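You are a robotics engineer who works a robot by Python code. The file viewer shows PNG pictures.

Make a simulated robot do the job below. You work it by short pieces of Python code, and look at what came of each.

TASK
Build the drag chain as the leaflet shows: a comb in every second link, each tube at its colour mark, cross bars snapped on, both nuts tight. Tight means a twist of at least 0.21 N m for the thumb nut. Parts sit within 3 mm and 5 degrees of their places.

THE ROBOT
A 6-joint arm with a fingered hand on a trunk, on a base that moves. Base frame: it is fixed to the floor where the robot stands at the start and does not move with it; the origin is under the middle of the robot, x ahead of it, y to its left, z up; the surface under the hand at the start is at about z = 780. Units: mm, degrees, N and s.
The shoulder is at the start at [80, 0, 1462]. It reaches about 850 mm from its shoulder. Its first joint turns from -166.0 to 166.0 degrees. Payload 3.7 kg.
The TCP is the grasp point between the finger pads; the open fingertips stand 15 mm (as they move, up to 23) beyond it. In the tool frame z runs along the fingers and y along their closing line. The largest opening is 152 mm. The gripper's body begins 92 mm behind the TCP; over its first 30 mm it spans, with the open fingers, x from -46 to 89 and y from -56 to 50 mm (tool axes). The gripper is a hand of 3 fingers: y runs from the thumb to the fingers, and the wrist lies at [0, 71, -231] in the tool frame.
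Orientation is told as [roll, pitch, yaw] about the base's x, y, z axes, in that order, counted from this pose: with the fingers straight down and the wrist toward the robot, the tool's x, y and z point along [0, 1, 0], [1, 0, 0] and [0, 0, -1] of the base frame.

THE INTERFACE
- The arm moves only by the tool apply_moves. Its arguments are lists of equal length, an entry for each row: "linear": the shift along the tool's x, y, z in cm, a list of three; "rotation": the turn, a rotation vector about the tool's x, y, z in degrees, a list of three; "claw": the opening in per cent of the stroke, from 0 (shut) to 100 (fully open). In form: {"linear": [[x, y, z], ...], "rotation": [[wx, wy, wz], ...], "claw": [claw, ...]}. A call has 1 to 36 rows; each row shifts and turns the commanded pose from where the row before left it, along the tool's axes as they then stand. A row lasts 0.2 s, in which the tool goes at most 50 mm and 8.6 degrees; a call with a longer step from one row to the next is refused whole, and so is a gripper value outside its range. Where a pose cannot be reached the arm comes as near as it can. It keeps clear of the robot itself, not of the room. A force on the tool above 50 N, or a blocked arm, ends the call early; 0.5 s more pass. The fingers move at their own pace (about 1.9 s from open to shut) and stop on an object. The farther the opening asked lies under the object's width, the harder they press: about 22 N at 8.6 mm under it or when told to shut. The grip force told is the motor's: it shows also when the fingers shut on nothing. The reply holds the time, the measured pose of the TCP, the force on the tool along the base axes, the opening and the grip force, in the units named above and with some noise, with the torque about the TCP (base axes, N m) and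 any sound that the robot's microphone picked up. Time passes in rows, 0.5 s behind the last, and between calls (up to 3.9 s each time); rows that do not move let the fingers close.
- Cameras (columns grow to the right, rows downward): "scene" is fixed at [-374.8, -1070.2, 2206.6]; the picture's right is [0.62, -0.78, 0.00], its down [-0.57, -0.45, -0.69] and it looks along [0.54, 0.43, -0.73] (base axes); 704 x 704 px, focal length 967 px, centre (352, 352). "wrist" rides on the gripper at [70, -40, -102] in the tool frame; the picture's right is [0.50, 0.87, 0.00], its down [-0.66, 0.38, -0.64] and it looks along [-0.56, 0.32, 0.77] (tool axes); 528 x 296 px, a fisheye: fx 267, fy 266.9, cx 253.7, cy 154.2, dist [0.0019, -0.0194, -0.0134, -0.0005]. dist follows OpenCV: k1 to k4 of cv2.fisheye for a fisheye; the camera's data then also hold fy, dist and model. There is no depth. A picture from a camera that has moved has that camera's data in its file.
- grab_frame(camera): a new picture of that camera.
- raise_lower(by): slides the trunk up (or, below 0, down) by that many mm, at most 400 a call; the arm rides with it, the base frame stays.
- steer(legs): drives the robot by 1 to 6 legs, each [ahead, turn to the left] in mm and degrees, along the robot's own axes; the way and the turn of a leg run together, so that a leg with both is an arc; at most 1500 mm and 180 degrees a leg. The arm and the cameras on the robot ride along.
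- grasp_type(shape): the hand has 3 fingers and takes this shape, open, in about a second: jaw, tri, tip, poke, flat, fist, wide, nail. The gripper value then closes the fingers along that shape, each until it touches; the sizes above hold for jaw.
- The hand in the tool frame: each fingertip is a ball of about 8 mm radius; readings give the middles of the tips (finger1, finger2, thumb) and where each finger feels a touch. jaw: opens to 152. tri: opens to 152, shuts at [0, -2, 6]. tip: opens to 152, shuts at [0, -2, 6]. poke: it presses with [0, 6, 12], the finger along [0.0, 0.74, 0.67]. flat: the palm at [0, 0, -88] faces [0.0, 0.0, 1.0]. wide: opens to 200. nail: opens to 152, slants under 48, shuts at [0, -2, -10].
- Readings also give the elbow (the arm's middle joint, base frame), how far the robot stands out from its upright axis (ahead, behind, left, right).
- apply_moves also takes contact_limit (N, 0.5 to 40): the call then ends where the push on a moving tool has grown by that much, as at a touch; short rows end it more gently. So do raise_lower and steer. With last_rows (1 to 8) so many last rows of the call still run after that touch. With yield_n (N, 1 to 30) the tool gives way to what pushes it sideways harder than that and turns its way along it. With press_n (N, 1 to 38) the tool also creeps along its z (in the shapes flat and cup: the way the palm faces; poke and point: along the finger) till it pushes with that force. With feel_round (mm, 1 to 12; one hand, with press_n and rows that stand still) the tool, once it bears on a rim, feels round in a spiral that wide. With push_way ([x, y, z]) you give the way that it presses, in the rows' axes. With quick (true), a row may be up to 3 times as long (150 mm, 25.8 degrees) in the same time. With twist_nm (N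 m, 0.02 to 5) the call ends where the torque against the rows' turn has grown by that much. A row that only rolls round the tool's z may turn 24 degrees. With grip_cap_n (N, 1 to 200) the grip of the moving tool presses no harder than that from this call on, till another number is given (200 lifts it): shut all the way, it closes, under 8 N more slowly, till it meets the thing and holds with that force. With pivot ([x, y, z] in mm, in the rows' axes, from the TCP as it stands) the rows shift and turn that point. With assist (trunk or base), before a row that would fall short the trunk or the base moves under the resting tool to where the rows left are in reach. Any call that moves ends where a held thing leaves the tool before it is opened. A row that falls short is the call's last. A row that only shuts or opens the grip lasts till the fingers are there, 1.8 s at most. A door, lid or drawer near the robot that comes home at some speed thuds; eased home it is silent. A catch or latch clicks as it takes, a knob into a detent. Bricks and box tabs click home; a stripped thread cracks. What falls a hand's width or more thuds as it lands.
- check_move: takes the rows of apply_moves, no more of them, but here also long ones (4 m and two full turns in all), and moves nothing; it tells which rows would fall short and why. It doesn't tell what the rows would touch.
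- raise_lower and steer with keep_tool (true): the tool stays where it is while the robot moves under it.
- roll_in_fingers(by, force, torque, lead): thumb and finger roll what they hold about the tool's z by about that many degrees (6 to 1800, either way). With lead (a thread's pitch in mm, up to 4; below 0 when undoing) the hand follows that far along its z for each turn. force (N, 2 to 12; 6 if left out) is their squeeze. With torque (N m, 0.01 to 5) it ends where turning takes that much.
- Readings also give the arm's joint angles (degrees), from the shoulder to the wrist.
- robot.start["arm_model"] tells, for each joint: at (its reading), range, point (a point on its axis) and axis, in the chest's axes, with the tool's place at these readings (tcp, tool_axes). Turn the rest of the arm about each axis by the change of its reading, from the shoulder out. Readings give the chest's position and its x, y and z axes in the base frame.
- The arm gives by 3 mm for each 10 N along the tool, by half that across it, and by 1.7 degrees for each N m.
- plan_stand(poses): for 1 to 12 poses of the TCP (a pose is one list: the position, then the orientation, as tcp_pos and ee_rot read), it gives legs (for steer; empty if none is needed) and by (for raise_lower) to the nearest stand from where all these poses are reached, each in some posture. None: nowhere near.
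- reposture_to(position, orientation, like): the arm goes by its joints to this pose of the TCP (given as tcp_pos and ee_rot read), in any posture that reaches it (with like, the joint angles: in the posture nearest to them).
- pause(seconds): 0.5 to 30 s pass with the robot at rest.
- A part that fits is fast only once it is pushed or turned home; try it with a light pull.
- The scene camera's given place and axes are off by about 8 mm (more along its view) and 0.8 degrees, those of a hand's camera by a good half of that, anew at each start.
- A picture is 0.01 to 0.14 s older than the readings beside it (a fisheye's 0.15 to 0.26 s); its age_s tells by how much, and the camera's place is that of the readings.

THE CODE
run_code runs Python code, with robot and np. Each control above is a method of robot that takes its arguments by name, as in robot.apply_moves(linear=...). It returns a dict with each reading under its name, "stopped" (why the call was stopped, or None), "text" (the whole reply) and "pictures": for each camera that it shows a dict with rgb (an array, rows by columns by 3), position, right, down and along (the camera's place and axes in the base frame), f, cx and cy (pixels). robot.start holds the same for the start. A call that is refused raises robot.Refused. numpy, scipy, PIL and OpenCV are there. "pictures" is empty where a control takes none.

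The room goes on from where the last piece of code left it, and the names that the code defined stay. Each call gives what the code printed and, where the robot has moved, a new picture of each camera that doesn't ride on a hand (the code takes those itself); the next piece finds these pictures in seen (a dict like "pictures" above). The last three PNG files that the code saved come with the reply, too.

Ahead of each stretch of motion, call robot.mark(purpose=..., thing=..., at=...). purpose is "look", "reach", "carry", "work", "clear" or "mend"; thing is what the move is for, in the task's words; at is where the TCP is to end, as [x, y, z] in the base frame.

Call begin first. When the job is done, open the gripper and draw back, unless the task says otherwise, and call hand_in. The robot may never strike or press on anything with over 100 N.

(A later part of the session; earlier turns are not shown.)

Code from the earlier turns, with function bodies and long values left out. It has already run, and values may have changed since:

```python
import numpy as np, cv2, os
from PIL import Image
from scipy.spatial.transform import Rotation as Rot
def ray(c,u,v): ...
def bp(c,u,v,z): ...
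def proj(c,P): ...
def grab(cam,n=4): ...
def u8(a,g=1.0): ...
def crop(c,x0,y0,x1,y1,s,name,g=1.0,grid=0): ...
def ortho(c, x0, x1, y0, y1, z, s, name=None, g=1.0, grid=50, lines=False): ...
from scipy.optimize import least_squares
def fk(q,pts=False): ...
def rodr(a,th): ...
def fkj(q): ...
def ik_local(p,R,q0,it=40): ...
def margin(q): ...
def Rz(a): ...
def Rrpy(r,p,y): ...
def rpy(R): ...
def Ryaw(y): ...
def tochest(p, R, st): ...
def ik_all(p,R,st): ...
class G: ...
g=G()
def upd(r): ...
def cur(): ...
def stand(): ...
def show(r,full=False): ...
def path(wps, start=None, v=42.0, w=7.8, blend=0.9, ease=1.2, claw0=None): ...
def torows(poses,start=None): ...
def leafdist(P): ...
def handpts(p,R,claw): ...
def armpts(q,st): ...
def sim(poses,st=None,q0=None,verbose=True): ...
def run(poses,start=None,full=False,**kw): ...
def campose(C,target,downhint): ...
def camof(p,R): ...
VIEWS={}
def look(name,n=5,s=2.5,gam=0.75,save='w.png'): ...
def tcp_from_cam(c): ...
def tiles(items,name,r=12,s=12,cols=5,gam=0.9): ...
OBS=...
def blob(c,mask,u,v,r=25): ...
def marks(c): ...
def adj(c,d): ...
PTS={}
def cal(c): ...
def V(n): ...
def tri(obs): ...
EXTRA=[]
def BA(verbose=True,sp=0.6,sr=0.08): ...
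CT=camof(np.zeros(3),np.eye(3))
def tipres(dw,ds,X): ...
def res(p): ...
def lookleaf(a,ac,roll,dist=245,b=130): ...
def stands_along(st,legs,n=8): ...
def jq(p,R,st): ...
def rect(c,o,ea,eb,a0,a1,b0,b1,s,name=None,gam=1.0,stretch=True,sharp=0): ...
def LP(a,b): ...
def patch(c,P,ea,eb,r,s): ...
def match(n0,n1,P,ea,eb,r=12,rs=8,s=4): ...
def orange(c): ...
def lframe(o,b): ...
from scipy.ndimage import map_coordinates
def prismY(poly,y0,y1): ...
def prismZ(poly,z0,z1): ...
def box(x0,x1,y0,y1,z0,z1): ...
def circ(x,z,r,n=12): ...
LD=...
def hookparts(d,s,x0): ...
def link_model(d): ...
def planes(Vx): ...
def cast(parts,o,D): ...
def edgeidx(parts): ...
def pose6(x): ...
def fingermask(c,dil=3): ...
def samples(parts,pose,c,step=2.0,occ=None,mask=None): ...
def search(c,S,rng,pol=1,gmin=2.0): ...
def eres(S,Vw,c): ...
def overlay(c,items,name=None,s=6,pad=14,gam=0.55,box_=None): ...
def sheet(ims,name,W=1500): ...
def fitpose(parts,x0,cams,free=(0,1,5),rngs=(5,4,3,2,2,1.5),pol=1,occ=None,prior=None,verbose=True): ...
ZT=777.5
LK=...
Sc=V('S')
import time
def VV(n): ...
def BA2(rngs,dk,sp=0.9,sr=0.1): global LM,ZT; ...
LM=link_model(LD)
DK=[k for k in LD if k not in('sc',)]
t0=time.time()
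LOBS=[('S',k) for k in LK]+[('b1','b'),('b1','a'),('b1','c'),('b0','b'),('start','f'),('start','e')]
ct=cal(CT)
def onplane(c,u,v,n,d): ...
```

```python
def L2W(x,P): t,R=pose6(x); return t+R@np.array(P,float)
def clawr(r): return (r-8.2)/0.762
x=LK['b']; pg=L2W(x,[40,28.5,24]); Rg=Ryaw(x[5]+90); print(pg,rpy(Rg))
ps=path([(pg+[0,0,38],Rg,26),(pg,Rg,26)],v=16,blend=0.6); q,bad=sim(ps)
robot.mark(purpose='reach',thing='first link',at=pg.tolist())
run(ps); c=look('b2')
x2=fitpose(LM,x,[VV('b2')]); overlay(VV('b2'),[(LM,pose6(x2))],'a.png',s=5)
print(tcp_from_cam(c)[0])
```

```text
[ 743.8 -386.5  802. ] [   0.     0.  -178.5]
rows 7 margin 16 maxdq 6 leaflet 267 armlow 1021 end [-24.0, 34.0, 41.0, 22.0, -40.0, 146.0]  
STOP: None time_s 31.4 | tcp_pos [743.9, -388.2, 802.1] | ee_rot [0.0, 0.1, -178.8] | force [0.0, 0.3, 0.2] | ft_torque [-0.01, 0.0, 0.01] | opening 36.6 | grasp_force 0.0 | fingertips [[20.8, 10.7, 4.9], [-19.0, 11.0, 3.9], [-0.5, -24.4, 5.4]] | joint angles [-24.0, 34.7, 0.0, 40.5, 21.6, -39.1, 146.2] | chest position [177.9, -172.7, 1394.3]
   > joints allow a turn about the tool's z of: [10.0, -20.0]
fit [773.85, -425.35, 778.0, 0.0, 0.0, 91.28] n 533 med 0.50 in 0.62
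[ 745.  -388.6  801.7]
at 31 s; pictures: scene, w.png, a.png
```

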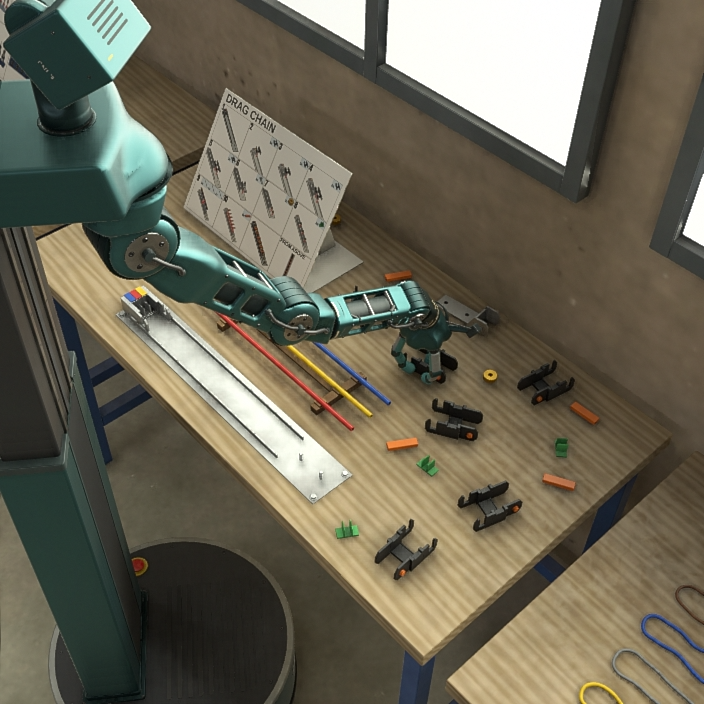

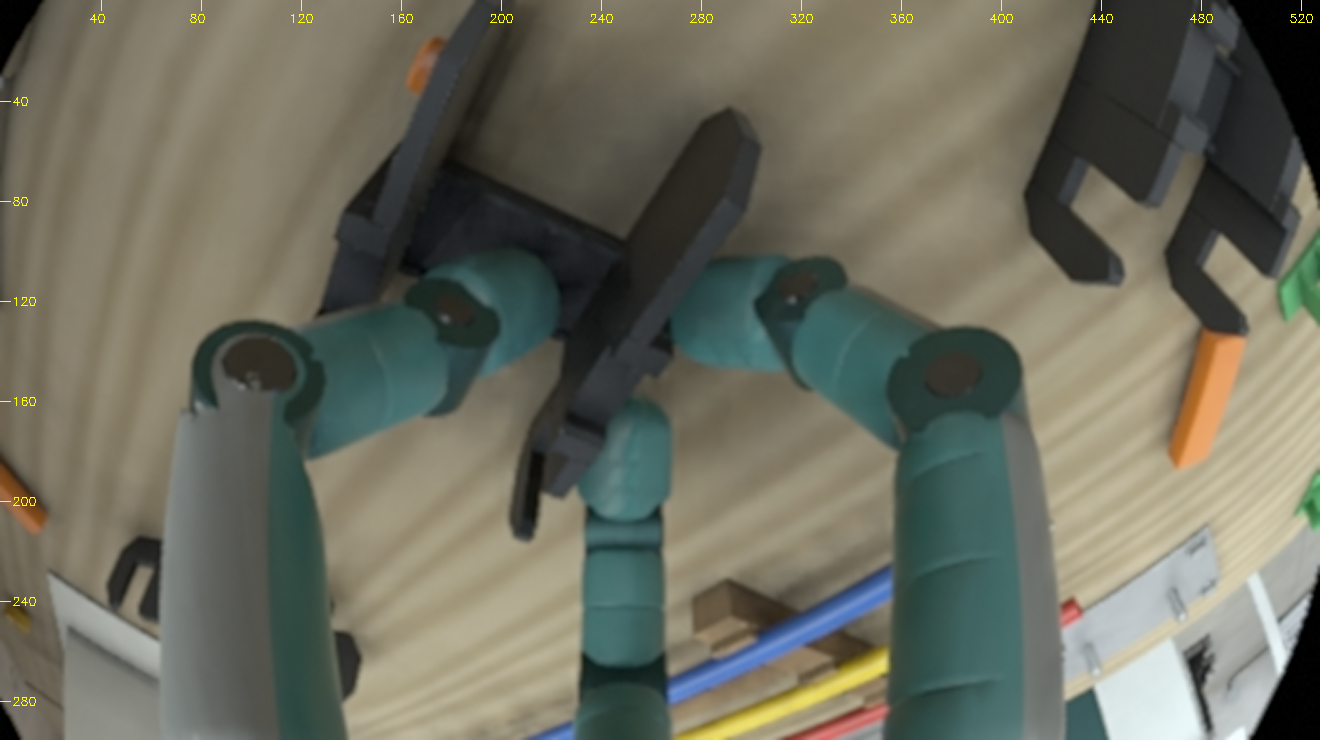

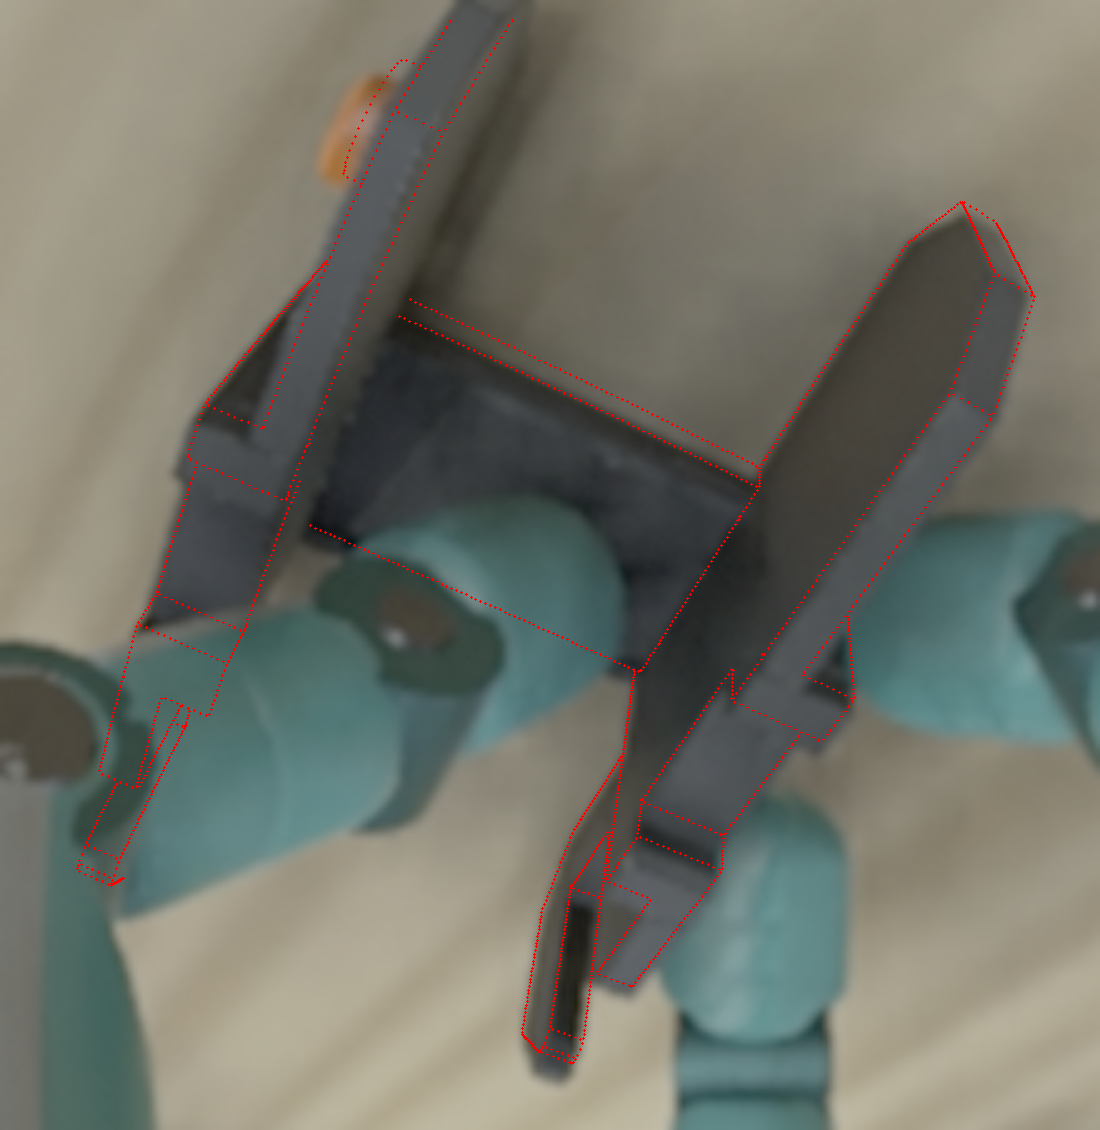

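```python
def fingermask(c,dil=3):
    if c.get('model')!='fisheye': 
        I=c['rgb']; m=(I[...,1]-I[...,0]>14)&(I[...,2]-I[...,0]>10); return cv2.dilate(m.astype(np.uint8),np.ones((5,5),np.uint8))>0
    I=cv2.GaussianBlur(c['rgb'].astype(np.float32),(0,0),0.8); m0=(I[...,1]>I[...,0]*1.25+1)&(I[...,2]>I[...,0]*1.15)&(I[...,2]<I[...,1]*1.17)
    m0=cv2.morphologyEx(m0.astype(np.uint8),cv2.MORPH_OPEN,np.ones((3,3),np.uint8))
    m=m0.copy(); n,lab,st,_=cv2.connectedComponentsWithStats(m0)
    # fill hubs, keep the gaps between the fingertips open
    mc=cv2.morphologyEx(m0,cv2.MORPH_CLOSE,cv2.getStructuringElement(cv2.MORPH_ELLIPSE,(27,27))); m[:,:205]=mc[:,:205]; m[:,295:]=mc[:,295:]
    mv=cv2.morphologyEx(m0,cv2.MORPH_CLOSE,np.ones((21,1),np.uint8)); m[170:,205:295]=mv[170:,205:295]
    for v in range(150,296):
        l=np.nonzero(m[v,60:150])[0]; r=np.nonzero(m[v,350:470])[0]
        if len(l): e=60+l.max(); m[v,max(e-(50 if v<170 else 75),0):e]=1 if v>168 or e<140 else m[v,max(e-(50 if v<170 else 75),0):e]
        if len(r): e=350+r.max(); m[v,e:e+20]=1
    return cv2.dilate(m,cv2.getStructuringElement(cv2.MORPH_ELLIPSE,(2*dil+1,2*dil+1)))>0
for n in VIEWS:
    VIEWS[n].pop('spl',None)
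OBS['b2']={}
LD['yp']=28.8; LM=link_model(LD)
x2=fitpose(LM,LK['b']+[0,1.5,0,0,0,0],[VV('b2')],free=(0,1,2,5),rngs=(6,5,4,3,2,2))
g.dv['b2']=np.r_[-np.array([VV('b2')[k] for k in('right','down','along')])@(x2[:3]-LK['b'][:3]),0,0,0]
LOBS+=[('b2','b'),('b2','c')]; BA2((3,2,1.5),DK,sr=0.07)
sheet([overlay(VV('b2'),[(LM,pose6(LK[k]))],s=4) for k in 'bc'],'a.png')
Image.fromarray(np.vstack([u8(VIEWS[n]['rgb']*(1-0.6*fingermask(VIEWS[n])[...,None]),0.6) for n in ['b2','b1','t2']])).save('b.png')
```

```text
fit [774.24, -424.83, 780.18, 0.0, 0.0, 91.58] n 697 med 0.42 in 0.73
dw [2.38, -2.87, 0.44, -0.55, 0.09, -0.02] sd [0.54, 0.71, 0.71, 0.08, 0.08, 0.08] ds [7.37, -7.33, -5.1, -0.03, 0.56, -0.56] ZT 778.0 bias [0.17, 0.13]
{'P': 69.9, 'H': 35.5, 'wi': 20.0, 'wc': 23.8, 'wk': 24.7, 'wo': 28.8, 'xa': 20.3, 'xb': 50.0, 'n0': 26.1, 'n1': 43.7, 'hn': 30.6, 'xe': 14.6, 'ch': 7.4, 'sw': 5.7, 'sz': 12.2, 'xo': 15.8, 'rp': 5.1, 'zp': 17.9, 'yp': 28.1, 'f0': 22.0, 'f1': 48.5, 'fh': 4.2, 'sc': 1.5}
{'t1': [-2.11, -0.83, -0.03, -0.0, -0.71, 0.77], 't2': [-0.4, -0.41, -0.72, -0.14, 0.0, -0.09], 'start': [0.13, -0.32, -0.03, 0.05, -0.0, 0.05], 'l0': [-0.08, -0.38, 0.25, 0.04, -0.01, -0.05], 'l1': [-0.37, 0.75, 0.11, -0.04, -0.02, 0.04], 'l2': [-0.44, 0.03, -0.07, -0.02, -0.04, 0.03], 'b0': [0.84, 0.42, 2.22, 0.01, 0.25, -0.35], 'b1': [0.14, -0.45, -0.55, 0.04, 0.0, -0.06], 'b2': [1.22, -1.59, 1.38, -0.03, -0.01, 0.08]}
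at 31 s; pictures: a.png, b.png
```

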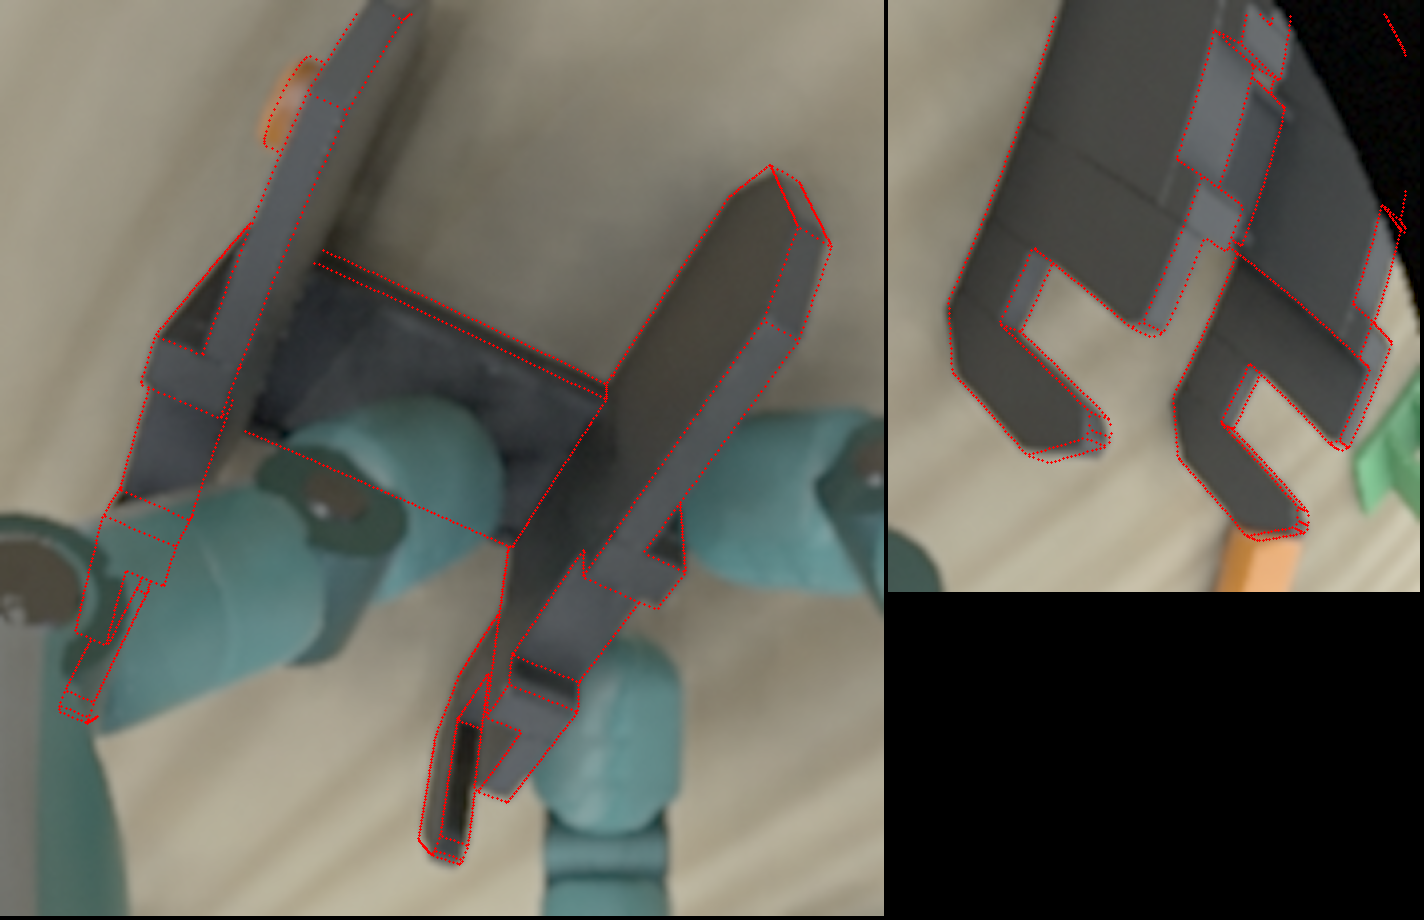

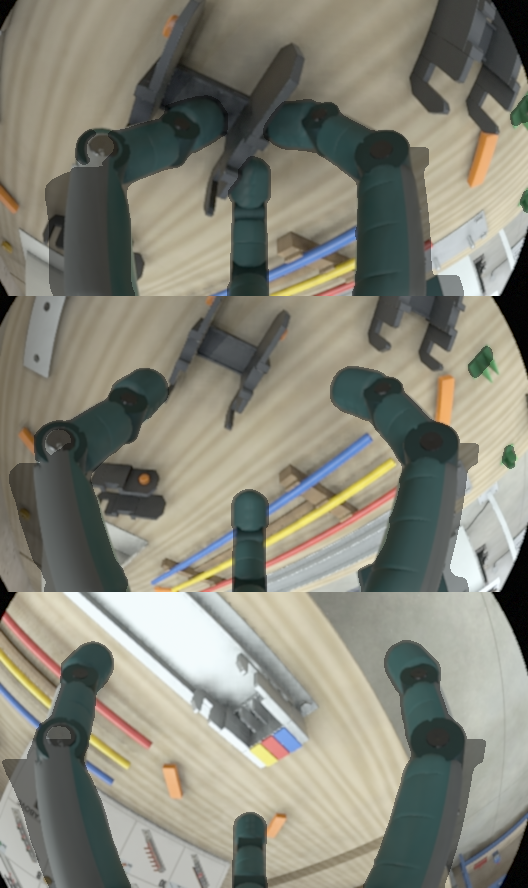

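```python
c=grab('wrist',5); print(np.abs(c['rgb']-VIEWS['b2']['rgb']).mean(),c['age_s'],tcp_from_cam(c)[0])
def still(n=2,claw=None,**kw):
    cl=g.claw if claw is None else claw; g.claw=cl
    return robot.apply_moves(linear=[[0,0,0]]*n,rotation=[[0,0,0]]*n,claw=[cl]*n,**kw)
robot.mark(purpose='reach',thing='first link',at=pg.tolist())
show(still(3,0),True); c=look('b3')
print(tcp_from_cam(c)[0])
x3=fitpose(LM,x2,[VV('b3')],free=range(6),rngs=(6,5,4,3,2,2)); overlay(VV('b3'),[(LM,pose6(x3))],'a.png',s=5)
```

```text
0.40695897 0.173 [ 745.  -388.6  801.7]
time_s: 33.3
tcp_pos: [743.8, -388.2, 802.1]
ee_rot: [0.0, 0.1, -178.8]
force: [0.1, -0.4, -0.4]
mean force: [0.1, -0.13, 0.21]
ft_torque: [0.03, -0.03, 0.0]
opening: 11.9
grasp_force: 22.1
shape: jaw
fingertips: [[6.4, 3.7, 4.2], [-5.7, 2.9, 3.4], [-0.1, -16.2, 6.1]]
touch: [[4.3, 0.0, 5.5], [-3.2, 0.0, 5.2], [-0.2, -12.0, 6.5]]
joint angles: [-24.0, 34.6, 0.0, 40.6, 21.6, -39.1, 146.2]
elbow: [444.7, -306.0, 1134.3]
joints allow a turn about the tool's z of: [10.0, -20.0]
trunk travel left (down, up): [-755.0, 85.0]
robot x, y, heading: [177.3, -173.2, -44.4]
stands out: [664.0, 268.0, 304.0, 304.0]
chest position: [177.8, -172.8, 1394.3]
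chest axes: [[0.7176, -0.6964, 0.0], [0.6964, 0.7176, 0.0], [0.0, 0.0, 1.0]]
[ 744.9 -388.6  801.7]
fit [774.72, -425.93, 780.51, 1.33, 0.02, 89.67] n 728 med 0.31 in 0.76
at 33 s; pictures: scene, w.png, a.png
```

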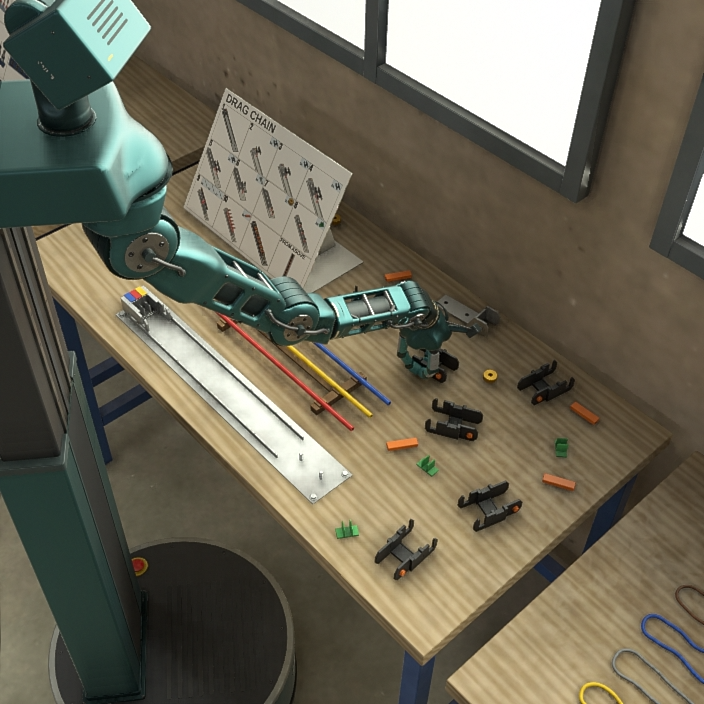

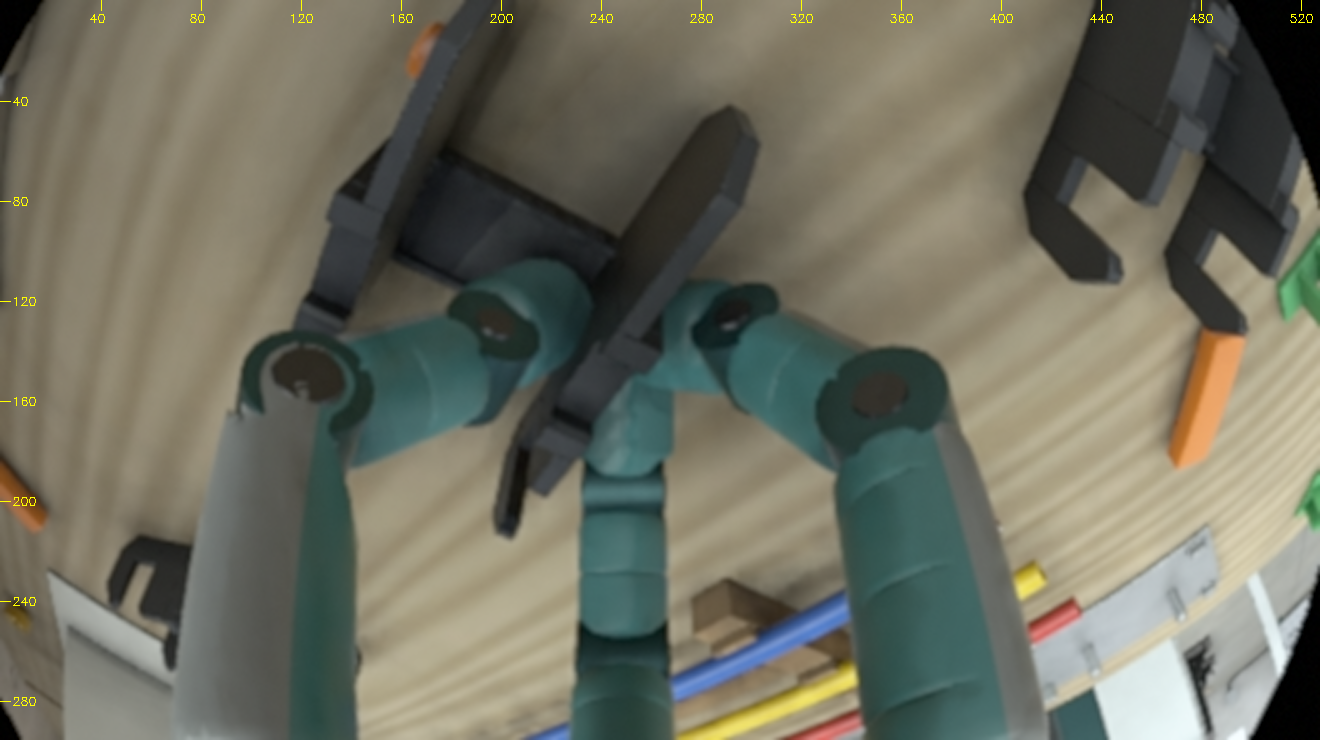

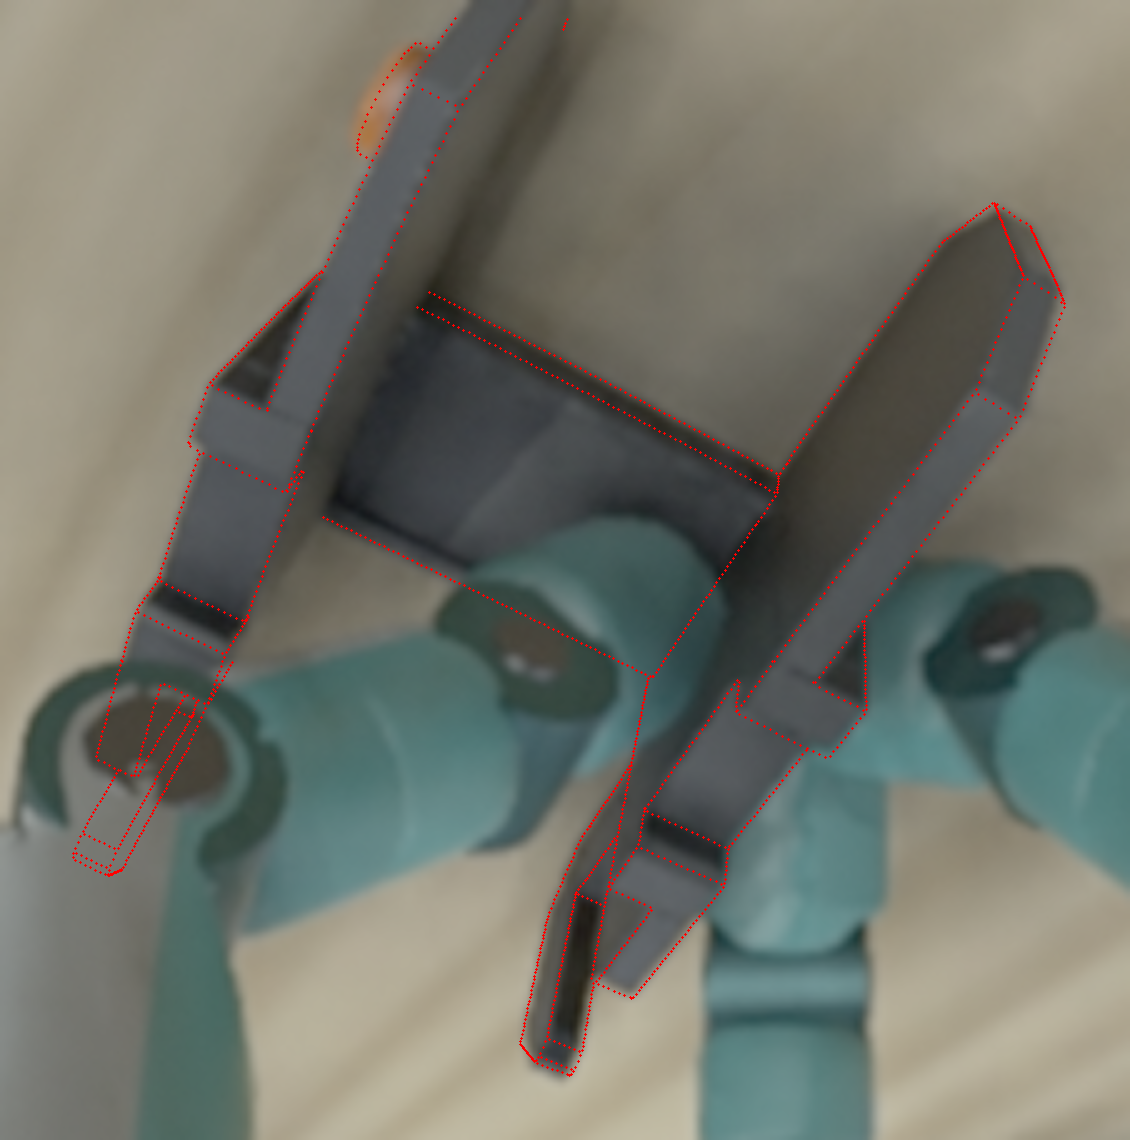

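```python
c=VV('t2'); zt=816.5
for nm,uv in dict(prongN=(243,80),prongF=(195.5,118),wallN=(256,95),wallF=(210.5,130),stepN=(263,107),stepF=(222,137),endN=(308,147),endF=(260,176),blk=(283,135)).items(): print(nm,bp(c,*uv,zt))
for k in ['RN','RF','LN','s1','s2','railN','railF','mb','mr','my']: print(k,PTS[k])
TD=dict(x0=-68.,xw=-46.,t0=-68.,t1=570.,tw=47.5,th=3.,r0=20.,r1=467.,ri=30.,ro=33.,rh=6.,s1=490.,s2=545.,sh=19.,sr=3.,fx0=-44.,fx1=-22.,fy=6.,fz=22.,ff=7.)
def tray_model(T,d=None):
    d=dict(LD if d is None else d); d['P']=0; out=[]
    for s in (1,-1):
        out+=hookparts(d,s,-20.)+[box(T['x0'],-20,s*d['wi'],s*d['wo'],0,d['H']),box(T['r0'],T['r1'],s*T['ri'],s*T['ro'],0,T['rh'])]
    out+=[box(T['x0'],T['xw'],-d['wi'],d['wi'],0,d['H']),box(T['t0'],T['t1'],-T['tw'],T['tw'],-T['th'],0)]
    for k in ['s1','s2']: out.append(prismZ(circ(T[k],0,T['sr'],8),0,T['sh']))
    return out
d=PTS['RN']-PTS['LN']; print(np.degrees(np.arctan2(d[1],d[0])),np.linalg.norm(d))
```

```text
prongN [478.7 119.9 816.5]
prongF [531.8 110.5 816.5]
wallN [482.4 136.1 816.5]
wallF [534.  127.8 816.5]
stepN [487.2 147.7 816.5]
stepF [533.7 140.2 816.5]
endN [491.9 207.5 816.5]
endF [549.  198.3 816.5]
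blk [497.2 180.1 816.5]
RN [ 370.8 -420.9  780.7]
RF [ 464.7 -436.8  780.4]
LN [474.2 213.4 778.2]
s1 [ 430.8 -342.4  800.4]
s2 [ 422.2 -397.3  799.9]
railN [ 405.4 -305.6  784.8]
railF [ 467.2 -315.4  785.3]
mb [503.3 190.3 822.1]
mr [520.9 192.6 815. ]
my [533.9 189.4 817.3]
-99.25596735557177 642.6383902800843
at 33 s; pictures: none, as the robot has not moved
```

```python
def fitgen(model,D,keys,x0,cams,free=(0,1,2,5),rngs=(5,4,3,2,2),pol=0,sd=3.,camfree=None,step=2.0):
    x=np.array(x0,float); free=list(free); D0=np.array([D[k] for k in keys]); D=dict(D); nc=len(cams); dc=np.zeros((nc,6))
    for rng in rngs:
        parts=model(D); SS=[]
        for c,e in zip(cams,dc):
            cc=adj(c,e); SS.append(search(cc,samples(parts,pose6(x),cc,mask=c['mask'],step=step),rng,pol))
        def f(y):
            z=x.copy(); z[free]=y[:len(free)]; d=dict(D); dd=y[len(free):len(free)+len(keys)]; d.update(zip(keys,dd)); t,R=pose6(z); Vw=np.vstack(model(d))@R.T+t
            e=y[len(free)+len(keys):].reshape(-1,6) if camfree else dc
            r=[eres(S,Vw,adj(c,ee)) for S,c,ee in zip(SS,cams,e)]+[(dd-D0)/sd]
            if camfree: r.append(np.tile((e/np.array([camfree]*3+[camfree/10]*3)).ravel()*0.25,8))
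            return np.concatenate(r)
        s=least_squares(f,np.r_[x[free],[D[k] for k in keys],dc.ravel() if camfree else []],loss='cauchy',f_scale=max(0.5,rng*0.25),max_nfev=10)
        x[free]=s.x[:len(free)]; D.update(zip(keys,s.x[len(free):len(free)+len(keys)]))
        if camfree: dc=s.x[len(free)+len(keys):].reshape(-1,6)
    print('pose',np.round(x,2).tolist(),{k:round(float(v),1) for k,v in D.items()},np.round(dc,1).tolist() if camfree else '')
    return x,D
TR=np.array([506.5,122,781,0,0,-99.3]); t,R=pose6(TR)
for k in ['RN','RF','LN','s1','s2','railN','railF']: print(k,R.T@(PTS[k]-t))
TD.update(x0=-82,xw=-55,t0=-85,t1=558,r0=-20,r1=438,s1=470.5,s2=526)
TR,TD=fitgen(tray_model,TD,['x0','xw','t0','t1','tw','r1','ri','ro','rh','s1','s2','sh'],TR,[VV(n) for n in ['t1','t2','S','start']],camfree=1.0,rngs=(4,3,2,2,1.5))
TM=tray_model(TD)
sheet([overlay(VV('t2'),[(TM,pose6(TR))],s=6,box_=(150,10,330,190),gam=0.9),overlay(VV('S'),[(TM,pose6(TR))],s=6,box_=(110,280,175,345),gam=0.9),overlay(VV('t1'),[(TM,pose6(TR))],s=5,box_=(110,55,400,165),gam=1.2)],'a.png')
```

```text
RN [557.7 -46.1  -0.3]
RF [558.2  49.1  -0.6]
LN [-85.  -46.6  -2.8]
s1 [470.6   0.4  19.4]
s2 [526.1   0.7  18.9]
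railN [438.3 -30.7   3.8]
railF [438.   31.9   4.3]
pose [507.26, 122.46, 782.03, 0.0, 0.0, -99.31] {'x0': -81.9, 'xw': -54.2, 't0': -81.9, 't1': 557.8, 'tw': 46.9, 'th': 3.0, 'r0': -20.0, 'r1': 438.3, 'ri': 31.4, 'ro': 31.9, 'rh': 7.3, 's1': 470.0, 's2': 526.0, 'sh': 18.3, 'sr': 3.0, 'fx0': -44.0, 'fx1': -22.0, 'fy': 6.0, 'fz': 22.0, 'ff': 7.0} [[0.3, 0.1, -1.5, 0.0, 0.0, 0.1], [-2.1, -0.5, 1.0, -0.0, 0.1, 0.0], [0.2, 0.1, -0.6, 0.0, -0.0, 0.0], [0.3, -0.7, -0.2, 0.0, 0.0, -0.1]]
at 33 s; pictures: a.png
```

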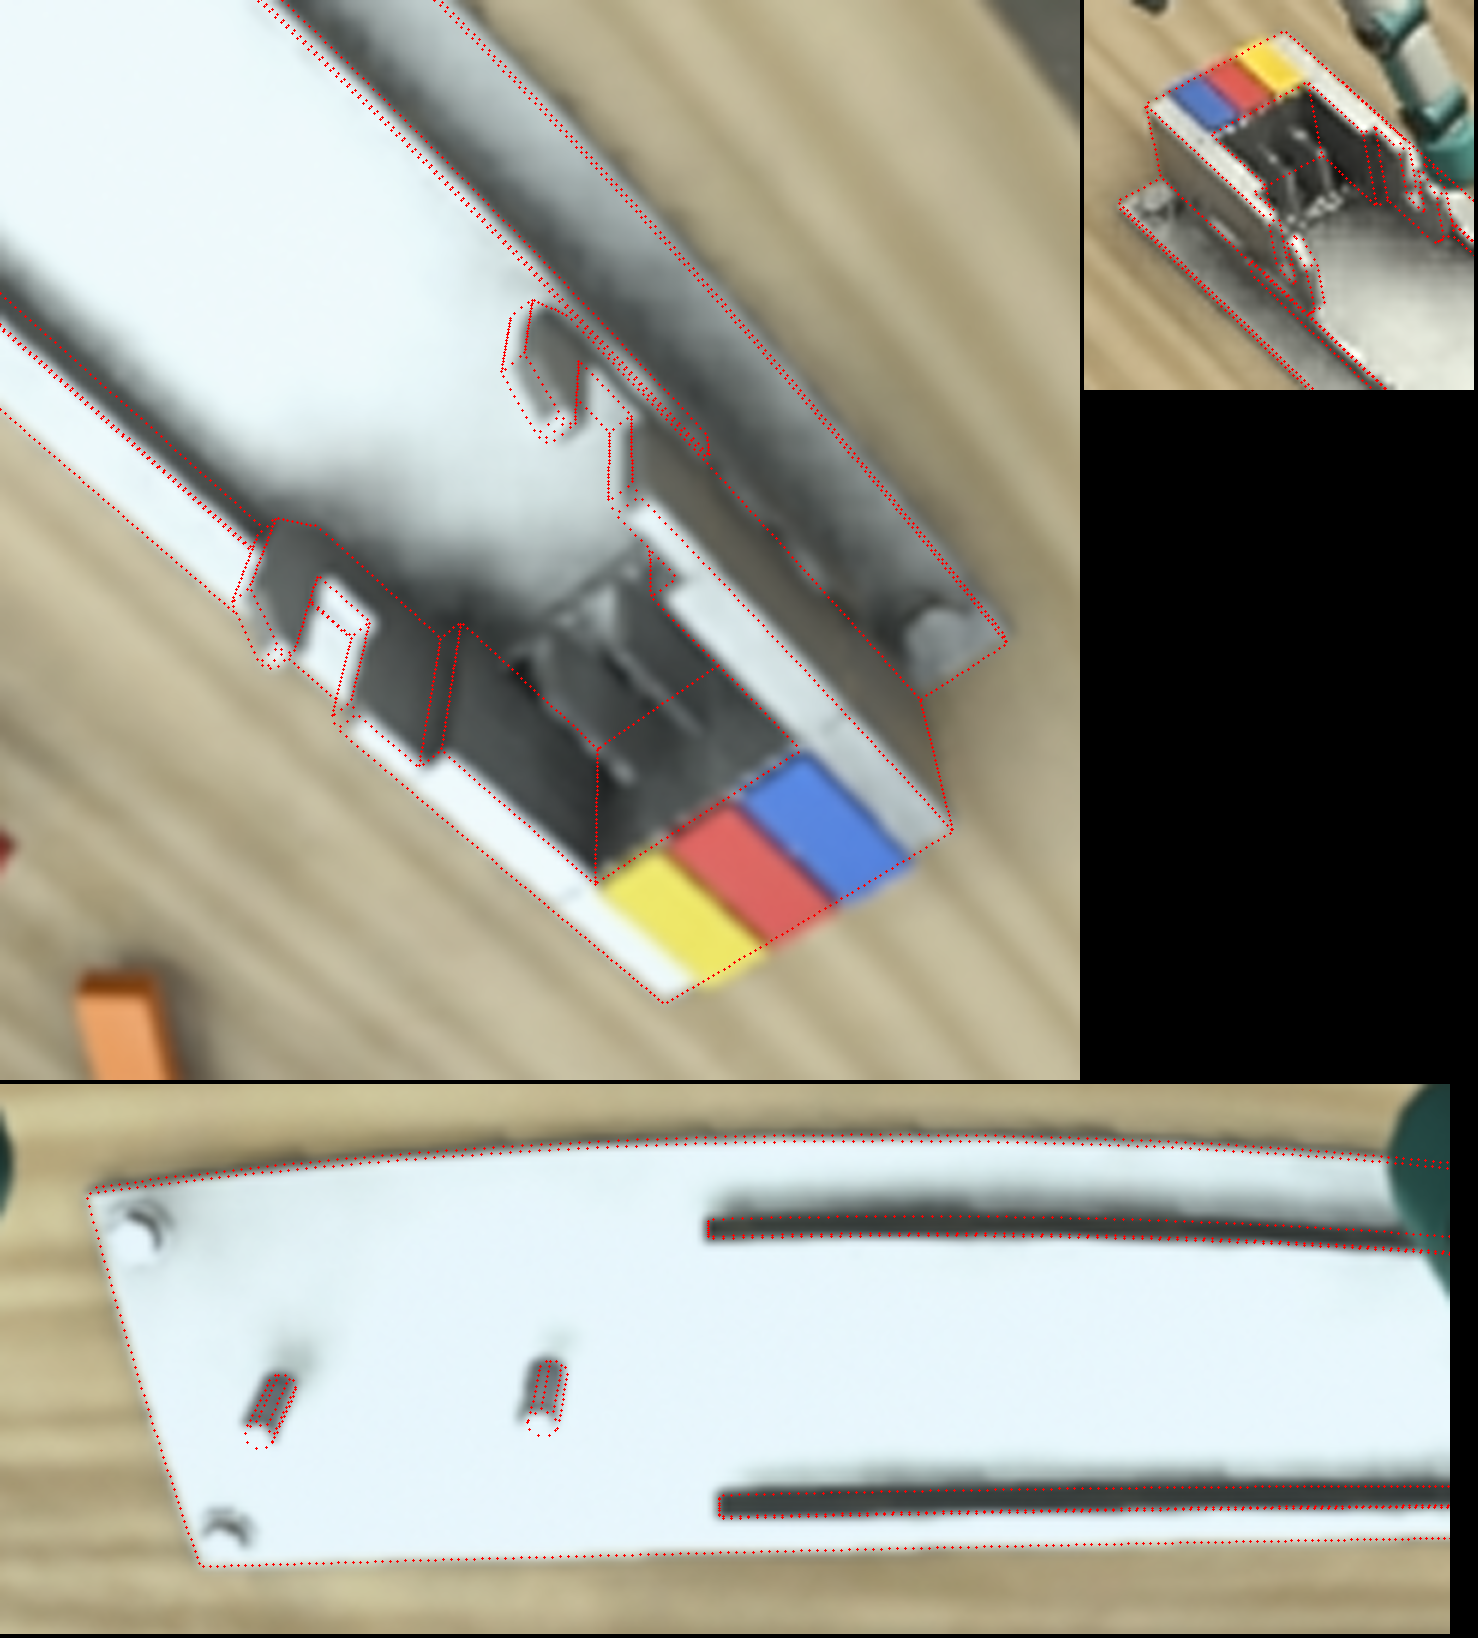

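```python
def inhand(x,c):
    p,R=tcp_from_cam(c); t,Q=pose6(x); return R.T@(t-p),R.T@Q
def tool_for(t,Q,H):
    R=Q@H[1].T; return t-R@H[0],R
def x6(t,R): return np.r_[t,Rot.from_matrix(R).as_euler('xyz',degrees=True)]
def TW(P): return L2W(TR,P)
RT=pose6(TR)[1]
Hl=inhand(x3,VIEWS['b3']); print(Hl[0])
p0,R0=cur()
ph,Rh=tool_for(TW([4,0,43]),RT,Hl); print(ph,rpy(Rh),jq(ph,Rh,stand()))
pe,Re=tool_for(TW([0,0,0]),RT,Hl); print(pe,jq(pe,Re,stand()))
ps=path([(p0+[0,0,55],R0),((640,-200,868),Ryaw(-125)),((540,50,860),Ryaw(-45)),(ph,Rh)],blend=1.2); q,bad=sim(ps)
print([(int(p[2]),jq(p,R,stand())[0][4]) for p,R,c in ps])
```

```text
[ 37.9 -29.   21.4]
[530.8  76.9 845.5] [ 0.2  1.5 -7.8] ([-83, 33, 53, 32, -114, 52], 1)
[531.4  80.9 802.5] ([-83, 39, 32, 29, -101, 44], 14)
rows 25 margin 1 maxdq 12 leaflet 128 armlow 998 end [-83.0, 33.0, 53.0, 32.0, -114.0, 52.0]  
[(818, -44), (846, -53), (858, -59), (860, -64), (861, -68), (863, -72), (864, -76), (866, -80), (867, -83), (867, -86), (866, -88), (865, -90), (864, -93), (864, -95), (863, -97), (862, -98), (861, -100), (861, -102), (860, -103), (858, -105), (855, -108), (852, -110), (849, -112), (846, -113), (845, -114)]
at 33 s; pictures: none, as the robot has not moved
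```

```python
ph,Rh=tool_for(TW([4,0,41]),RT,Hl)
ps=path([(p0+[0,0,55],R0),((640,-200,868),Ryaw(-125)),((538,45,858),Ryaw(-42)),(ph,Rh)],blend=1.2); q,bad=sim(ps)
print(robot.check_move(**torows(ps))['text'])
robot.mark(purpose='carry',thing='first link',at=pe.tolist())
run(ps); c=look('p1a')
def relook(name,H,parts,target_parts,target_x,pol=0,tfree=(0,1,2,5),show_=True,hfree=range(6),s=4,hr=(6,4,3,2,2),tr=(7,5,4,3,2,2),hpol=1):
    c=VV(name); p,R=tcp_from_cam(VIEWS[name]); x=x6(p+R@H[0],R@H[1])
    x=fitpose(parts,x,[c],free=hfree,rngs=hr,pol=hpol); t,Q=pose6(x); held=[v@Q.T+t for v in parts]
    y=fitpose(target_parts,target_x,[c],free=tfree,rngs=tr,pol=pol,occ=held,prior=[6,6,3,1,1,1])
    ty,Qy=pose6(y); print('held in target frame',np.round(x6(Qy.T@(t-ty),Qy.T@Q),2).tolist())
    if show_: overlay(c,[(parts,(t,Q)),(target_parts,(ty,Qy),held)],'a.png',s=s,box_=(100,0,440,230),gam=0.7)
    return x,y
xh,yt=relook('p1a',Hl,LM,TM,TR); print(inhand(xh,VIEWS['p1a'])[0])
```

```text
rows 25 margin 2 maxdq 12 leaflet 128 armlow 998 end [-83.0, 33.0, 53.0, 31.0, -113.0, 52.0]  
every row is in reach
fingertips at the last pose, as now bent (base frame): [[536.0, 82.0, 838.0], [534.0, 70.0, 838.0], [515.0, 79.0, 836.0]]
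STOP: None time_s 38.8 | tcp_pos [529.8, 77.5, 840.3] | ee_rot [-0.2, 1.7, -7.8] | force [-0.1, 0.2, -0.5] | ft_torque [-0.02, -0.02, 0.0] | opening 12.4 | grasp_force 22.3 | fingertips [[6.2, 3.4, 4.9], [-5.7, 2.9, 3.4], [-0.8, -15.7, 5.0]] | joint angles [-82.6, 33.6, 0.0, 50.9, 31.3, -112.9, 51.3] | chest position [178.2, -172.3, 1394.3]
   > touch: [[3.8, -0.9, 5.1], [-3.6, 0.0, 5.6], [0.6, -11.6, 5.0]]
   > joints allow a turn about the tool's z of: [120.0, -10.0]
fit [506.02, 116.71, 819.99, -0.93, -1.06, -98.34] n 733 med 0.34 in 0.76
fit [506.03, 122.52, 782.71, 0.0, 0.0, -99.35] n 766 med 0.47 in 0.66
held in target frame [5.73, 0.94, 37.28, -0.93, -1.06, 1.01]
[ 37.4 -29.7  21.4]
at 39 s; pictures: scene, w.png, a.png
```

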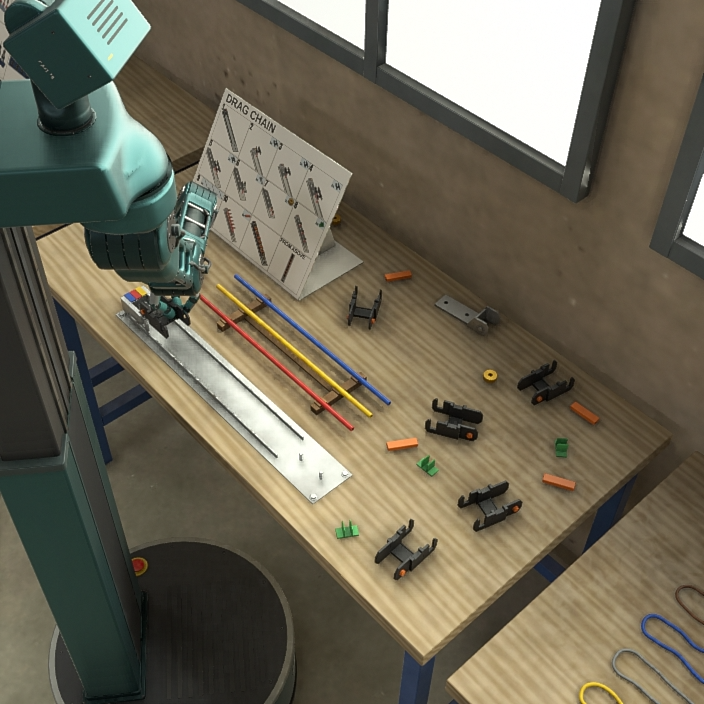

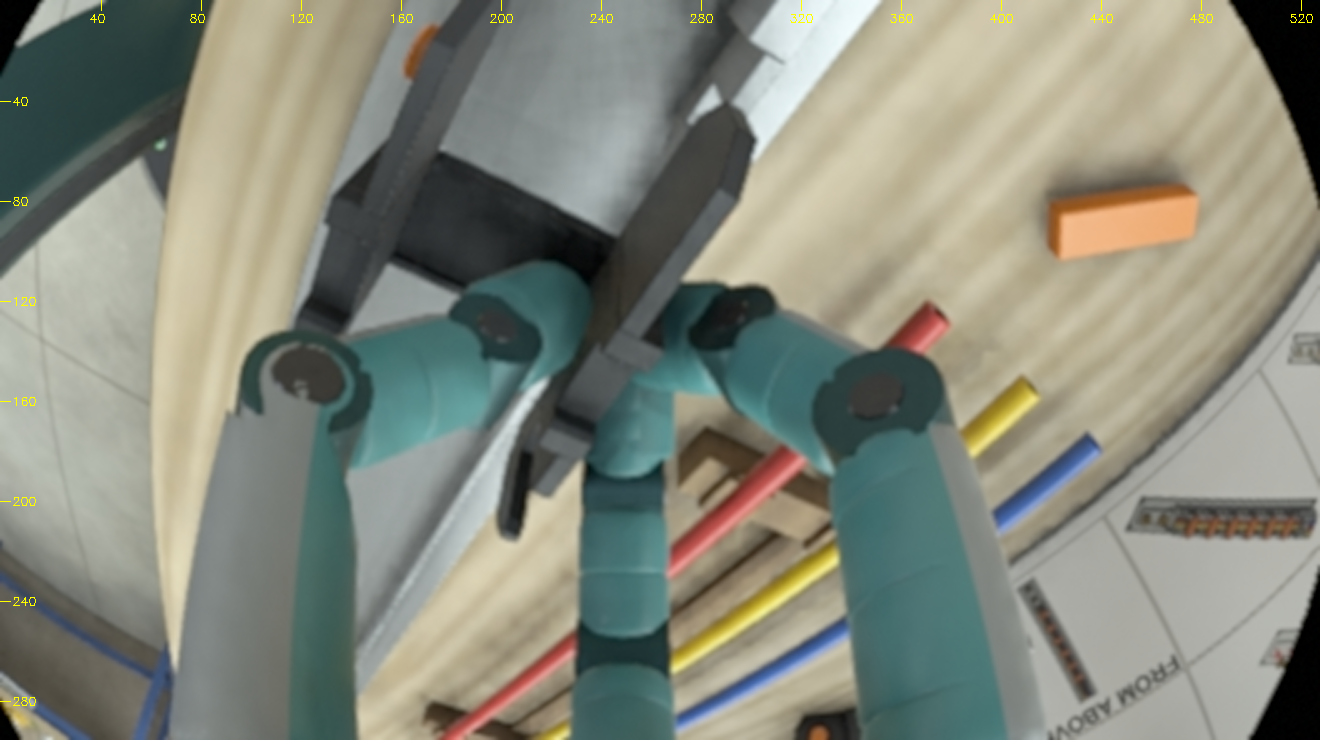

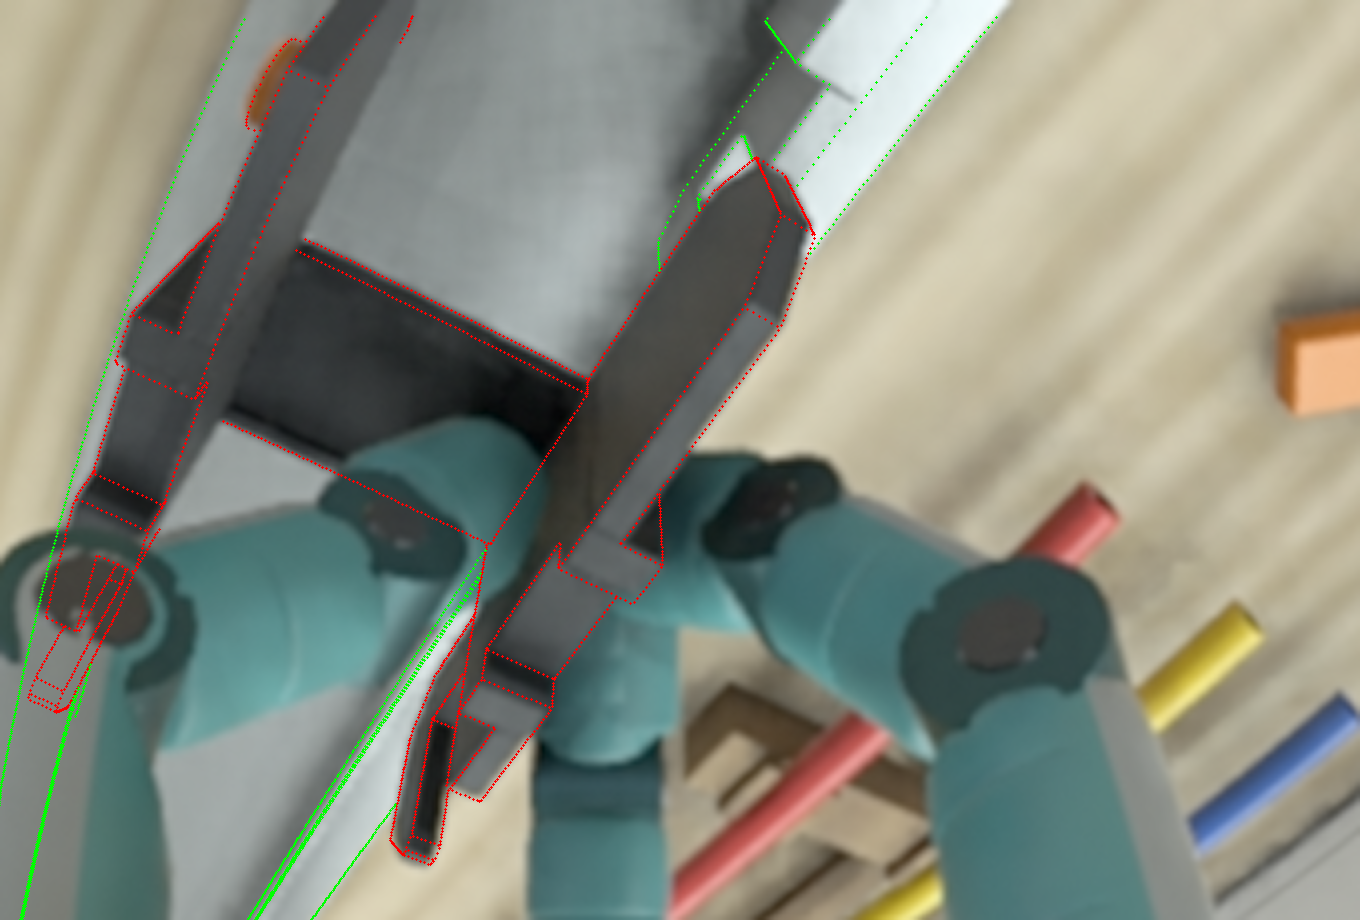

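```python
c=VV('p1a'); t,Q=pose6(xh); held=[v@Q.T+t for v in LM]
a=overlay(c,[(LM,(t,Q)),(TM,pose6(yt),held)],s=10,box_=(255,0,335,75),gam=0.8)
b=overlay(c,[(LM,(t,Q)),(TM,pose6(yt),held)],s=10,box_=(150,0,215,75),gam=0.6)
sheet([a,b],'a.png')
sh=yt[:3]-TR[:3]
tiles([(c,*proj(c,PTS[k]+sh),k) for k in ['redL','yelL','bluL']],'b.png',r=12,s=12)
```

```text
at 39 s; pictures: a.png, b.png
```

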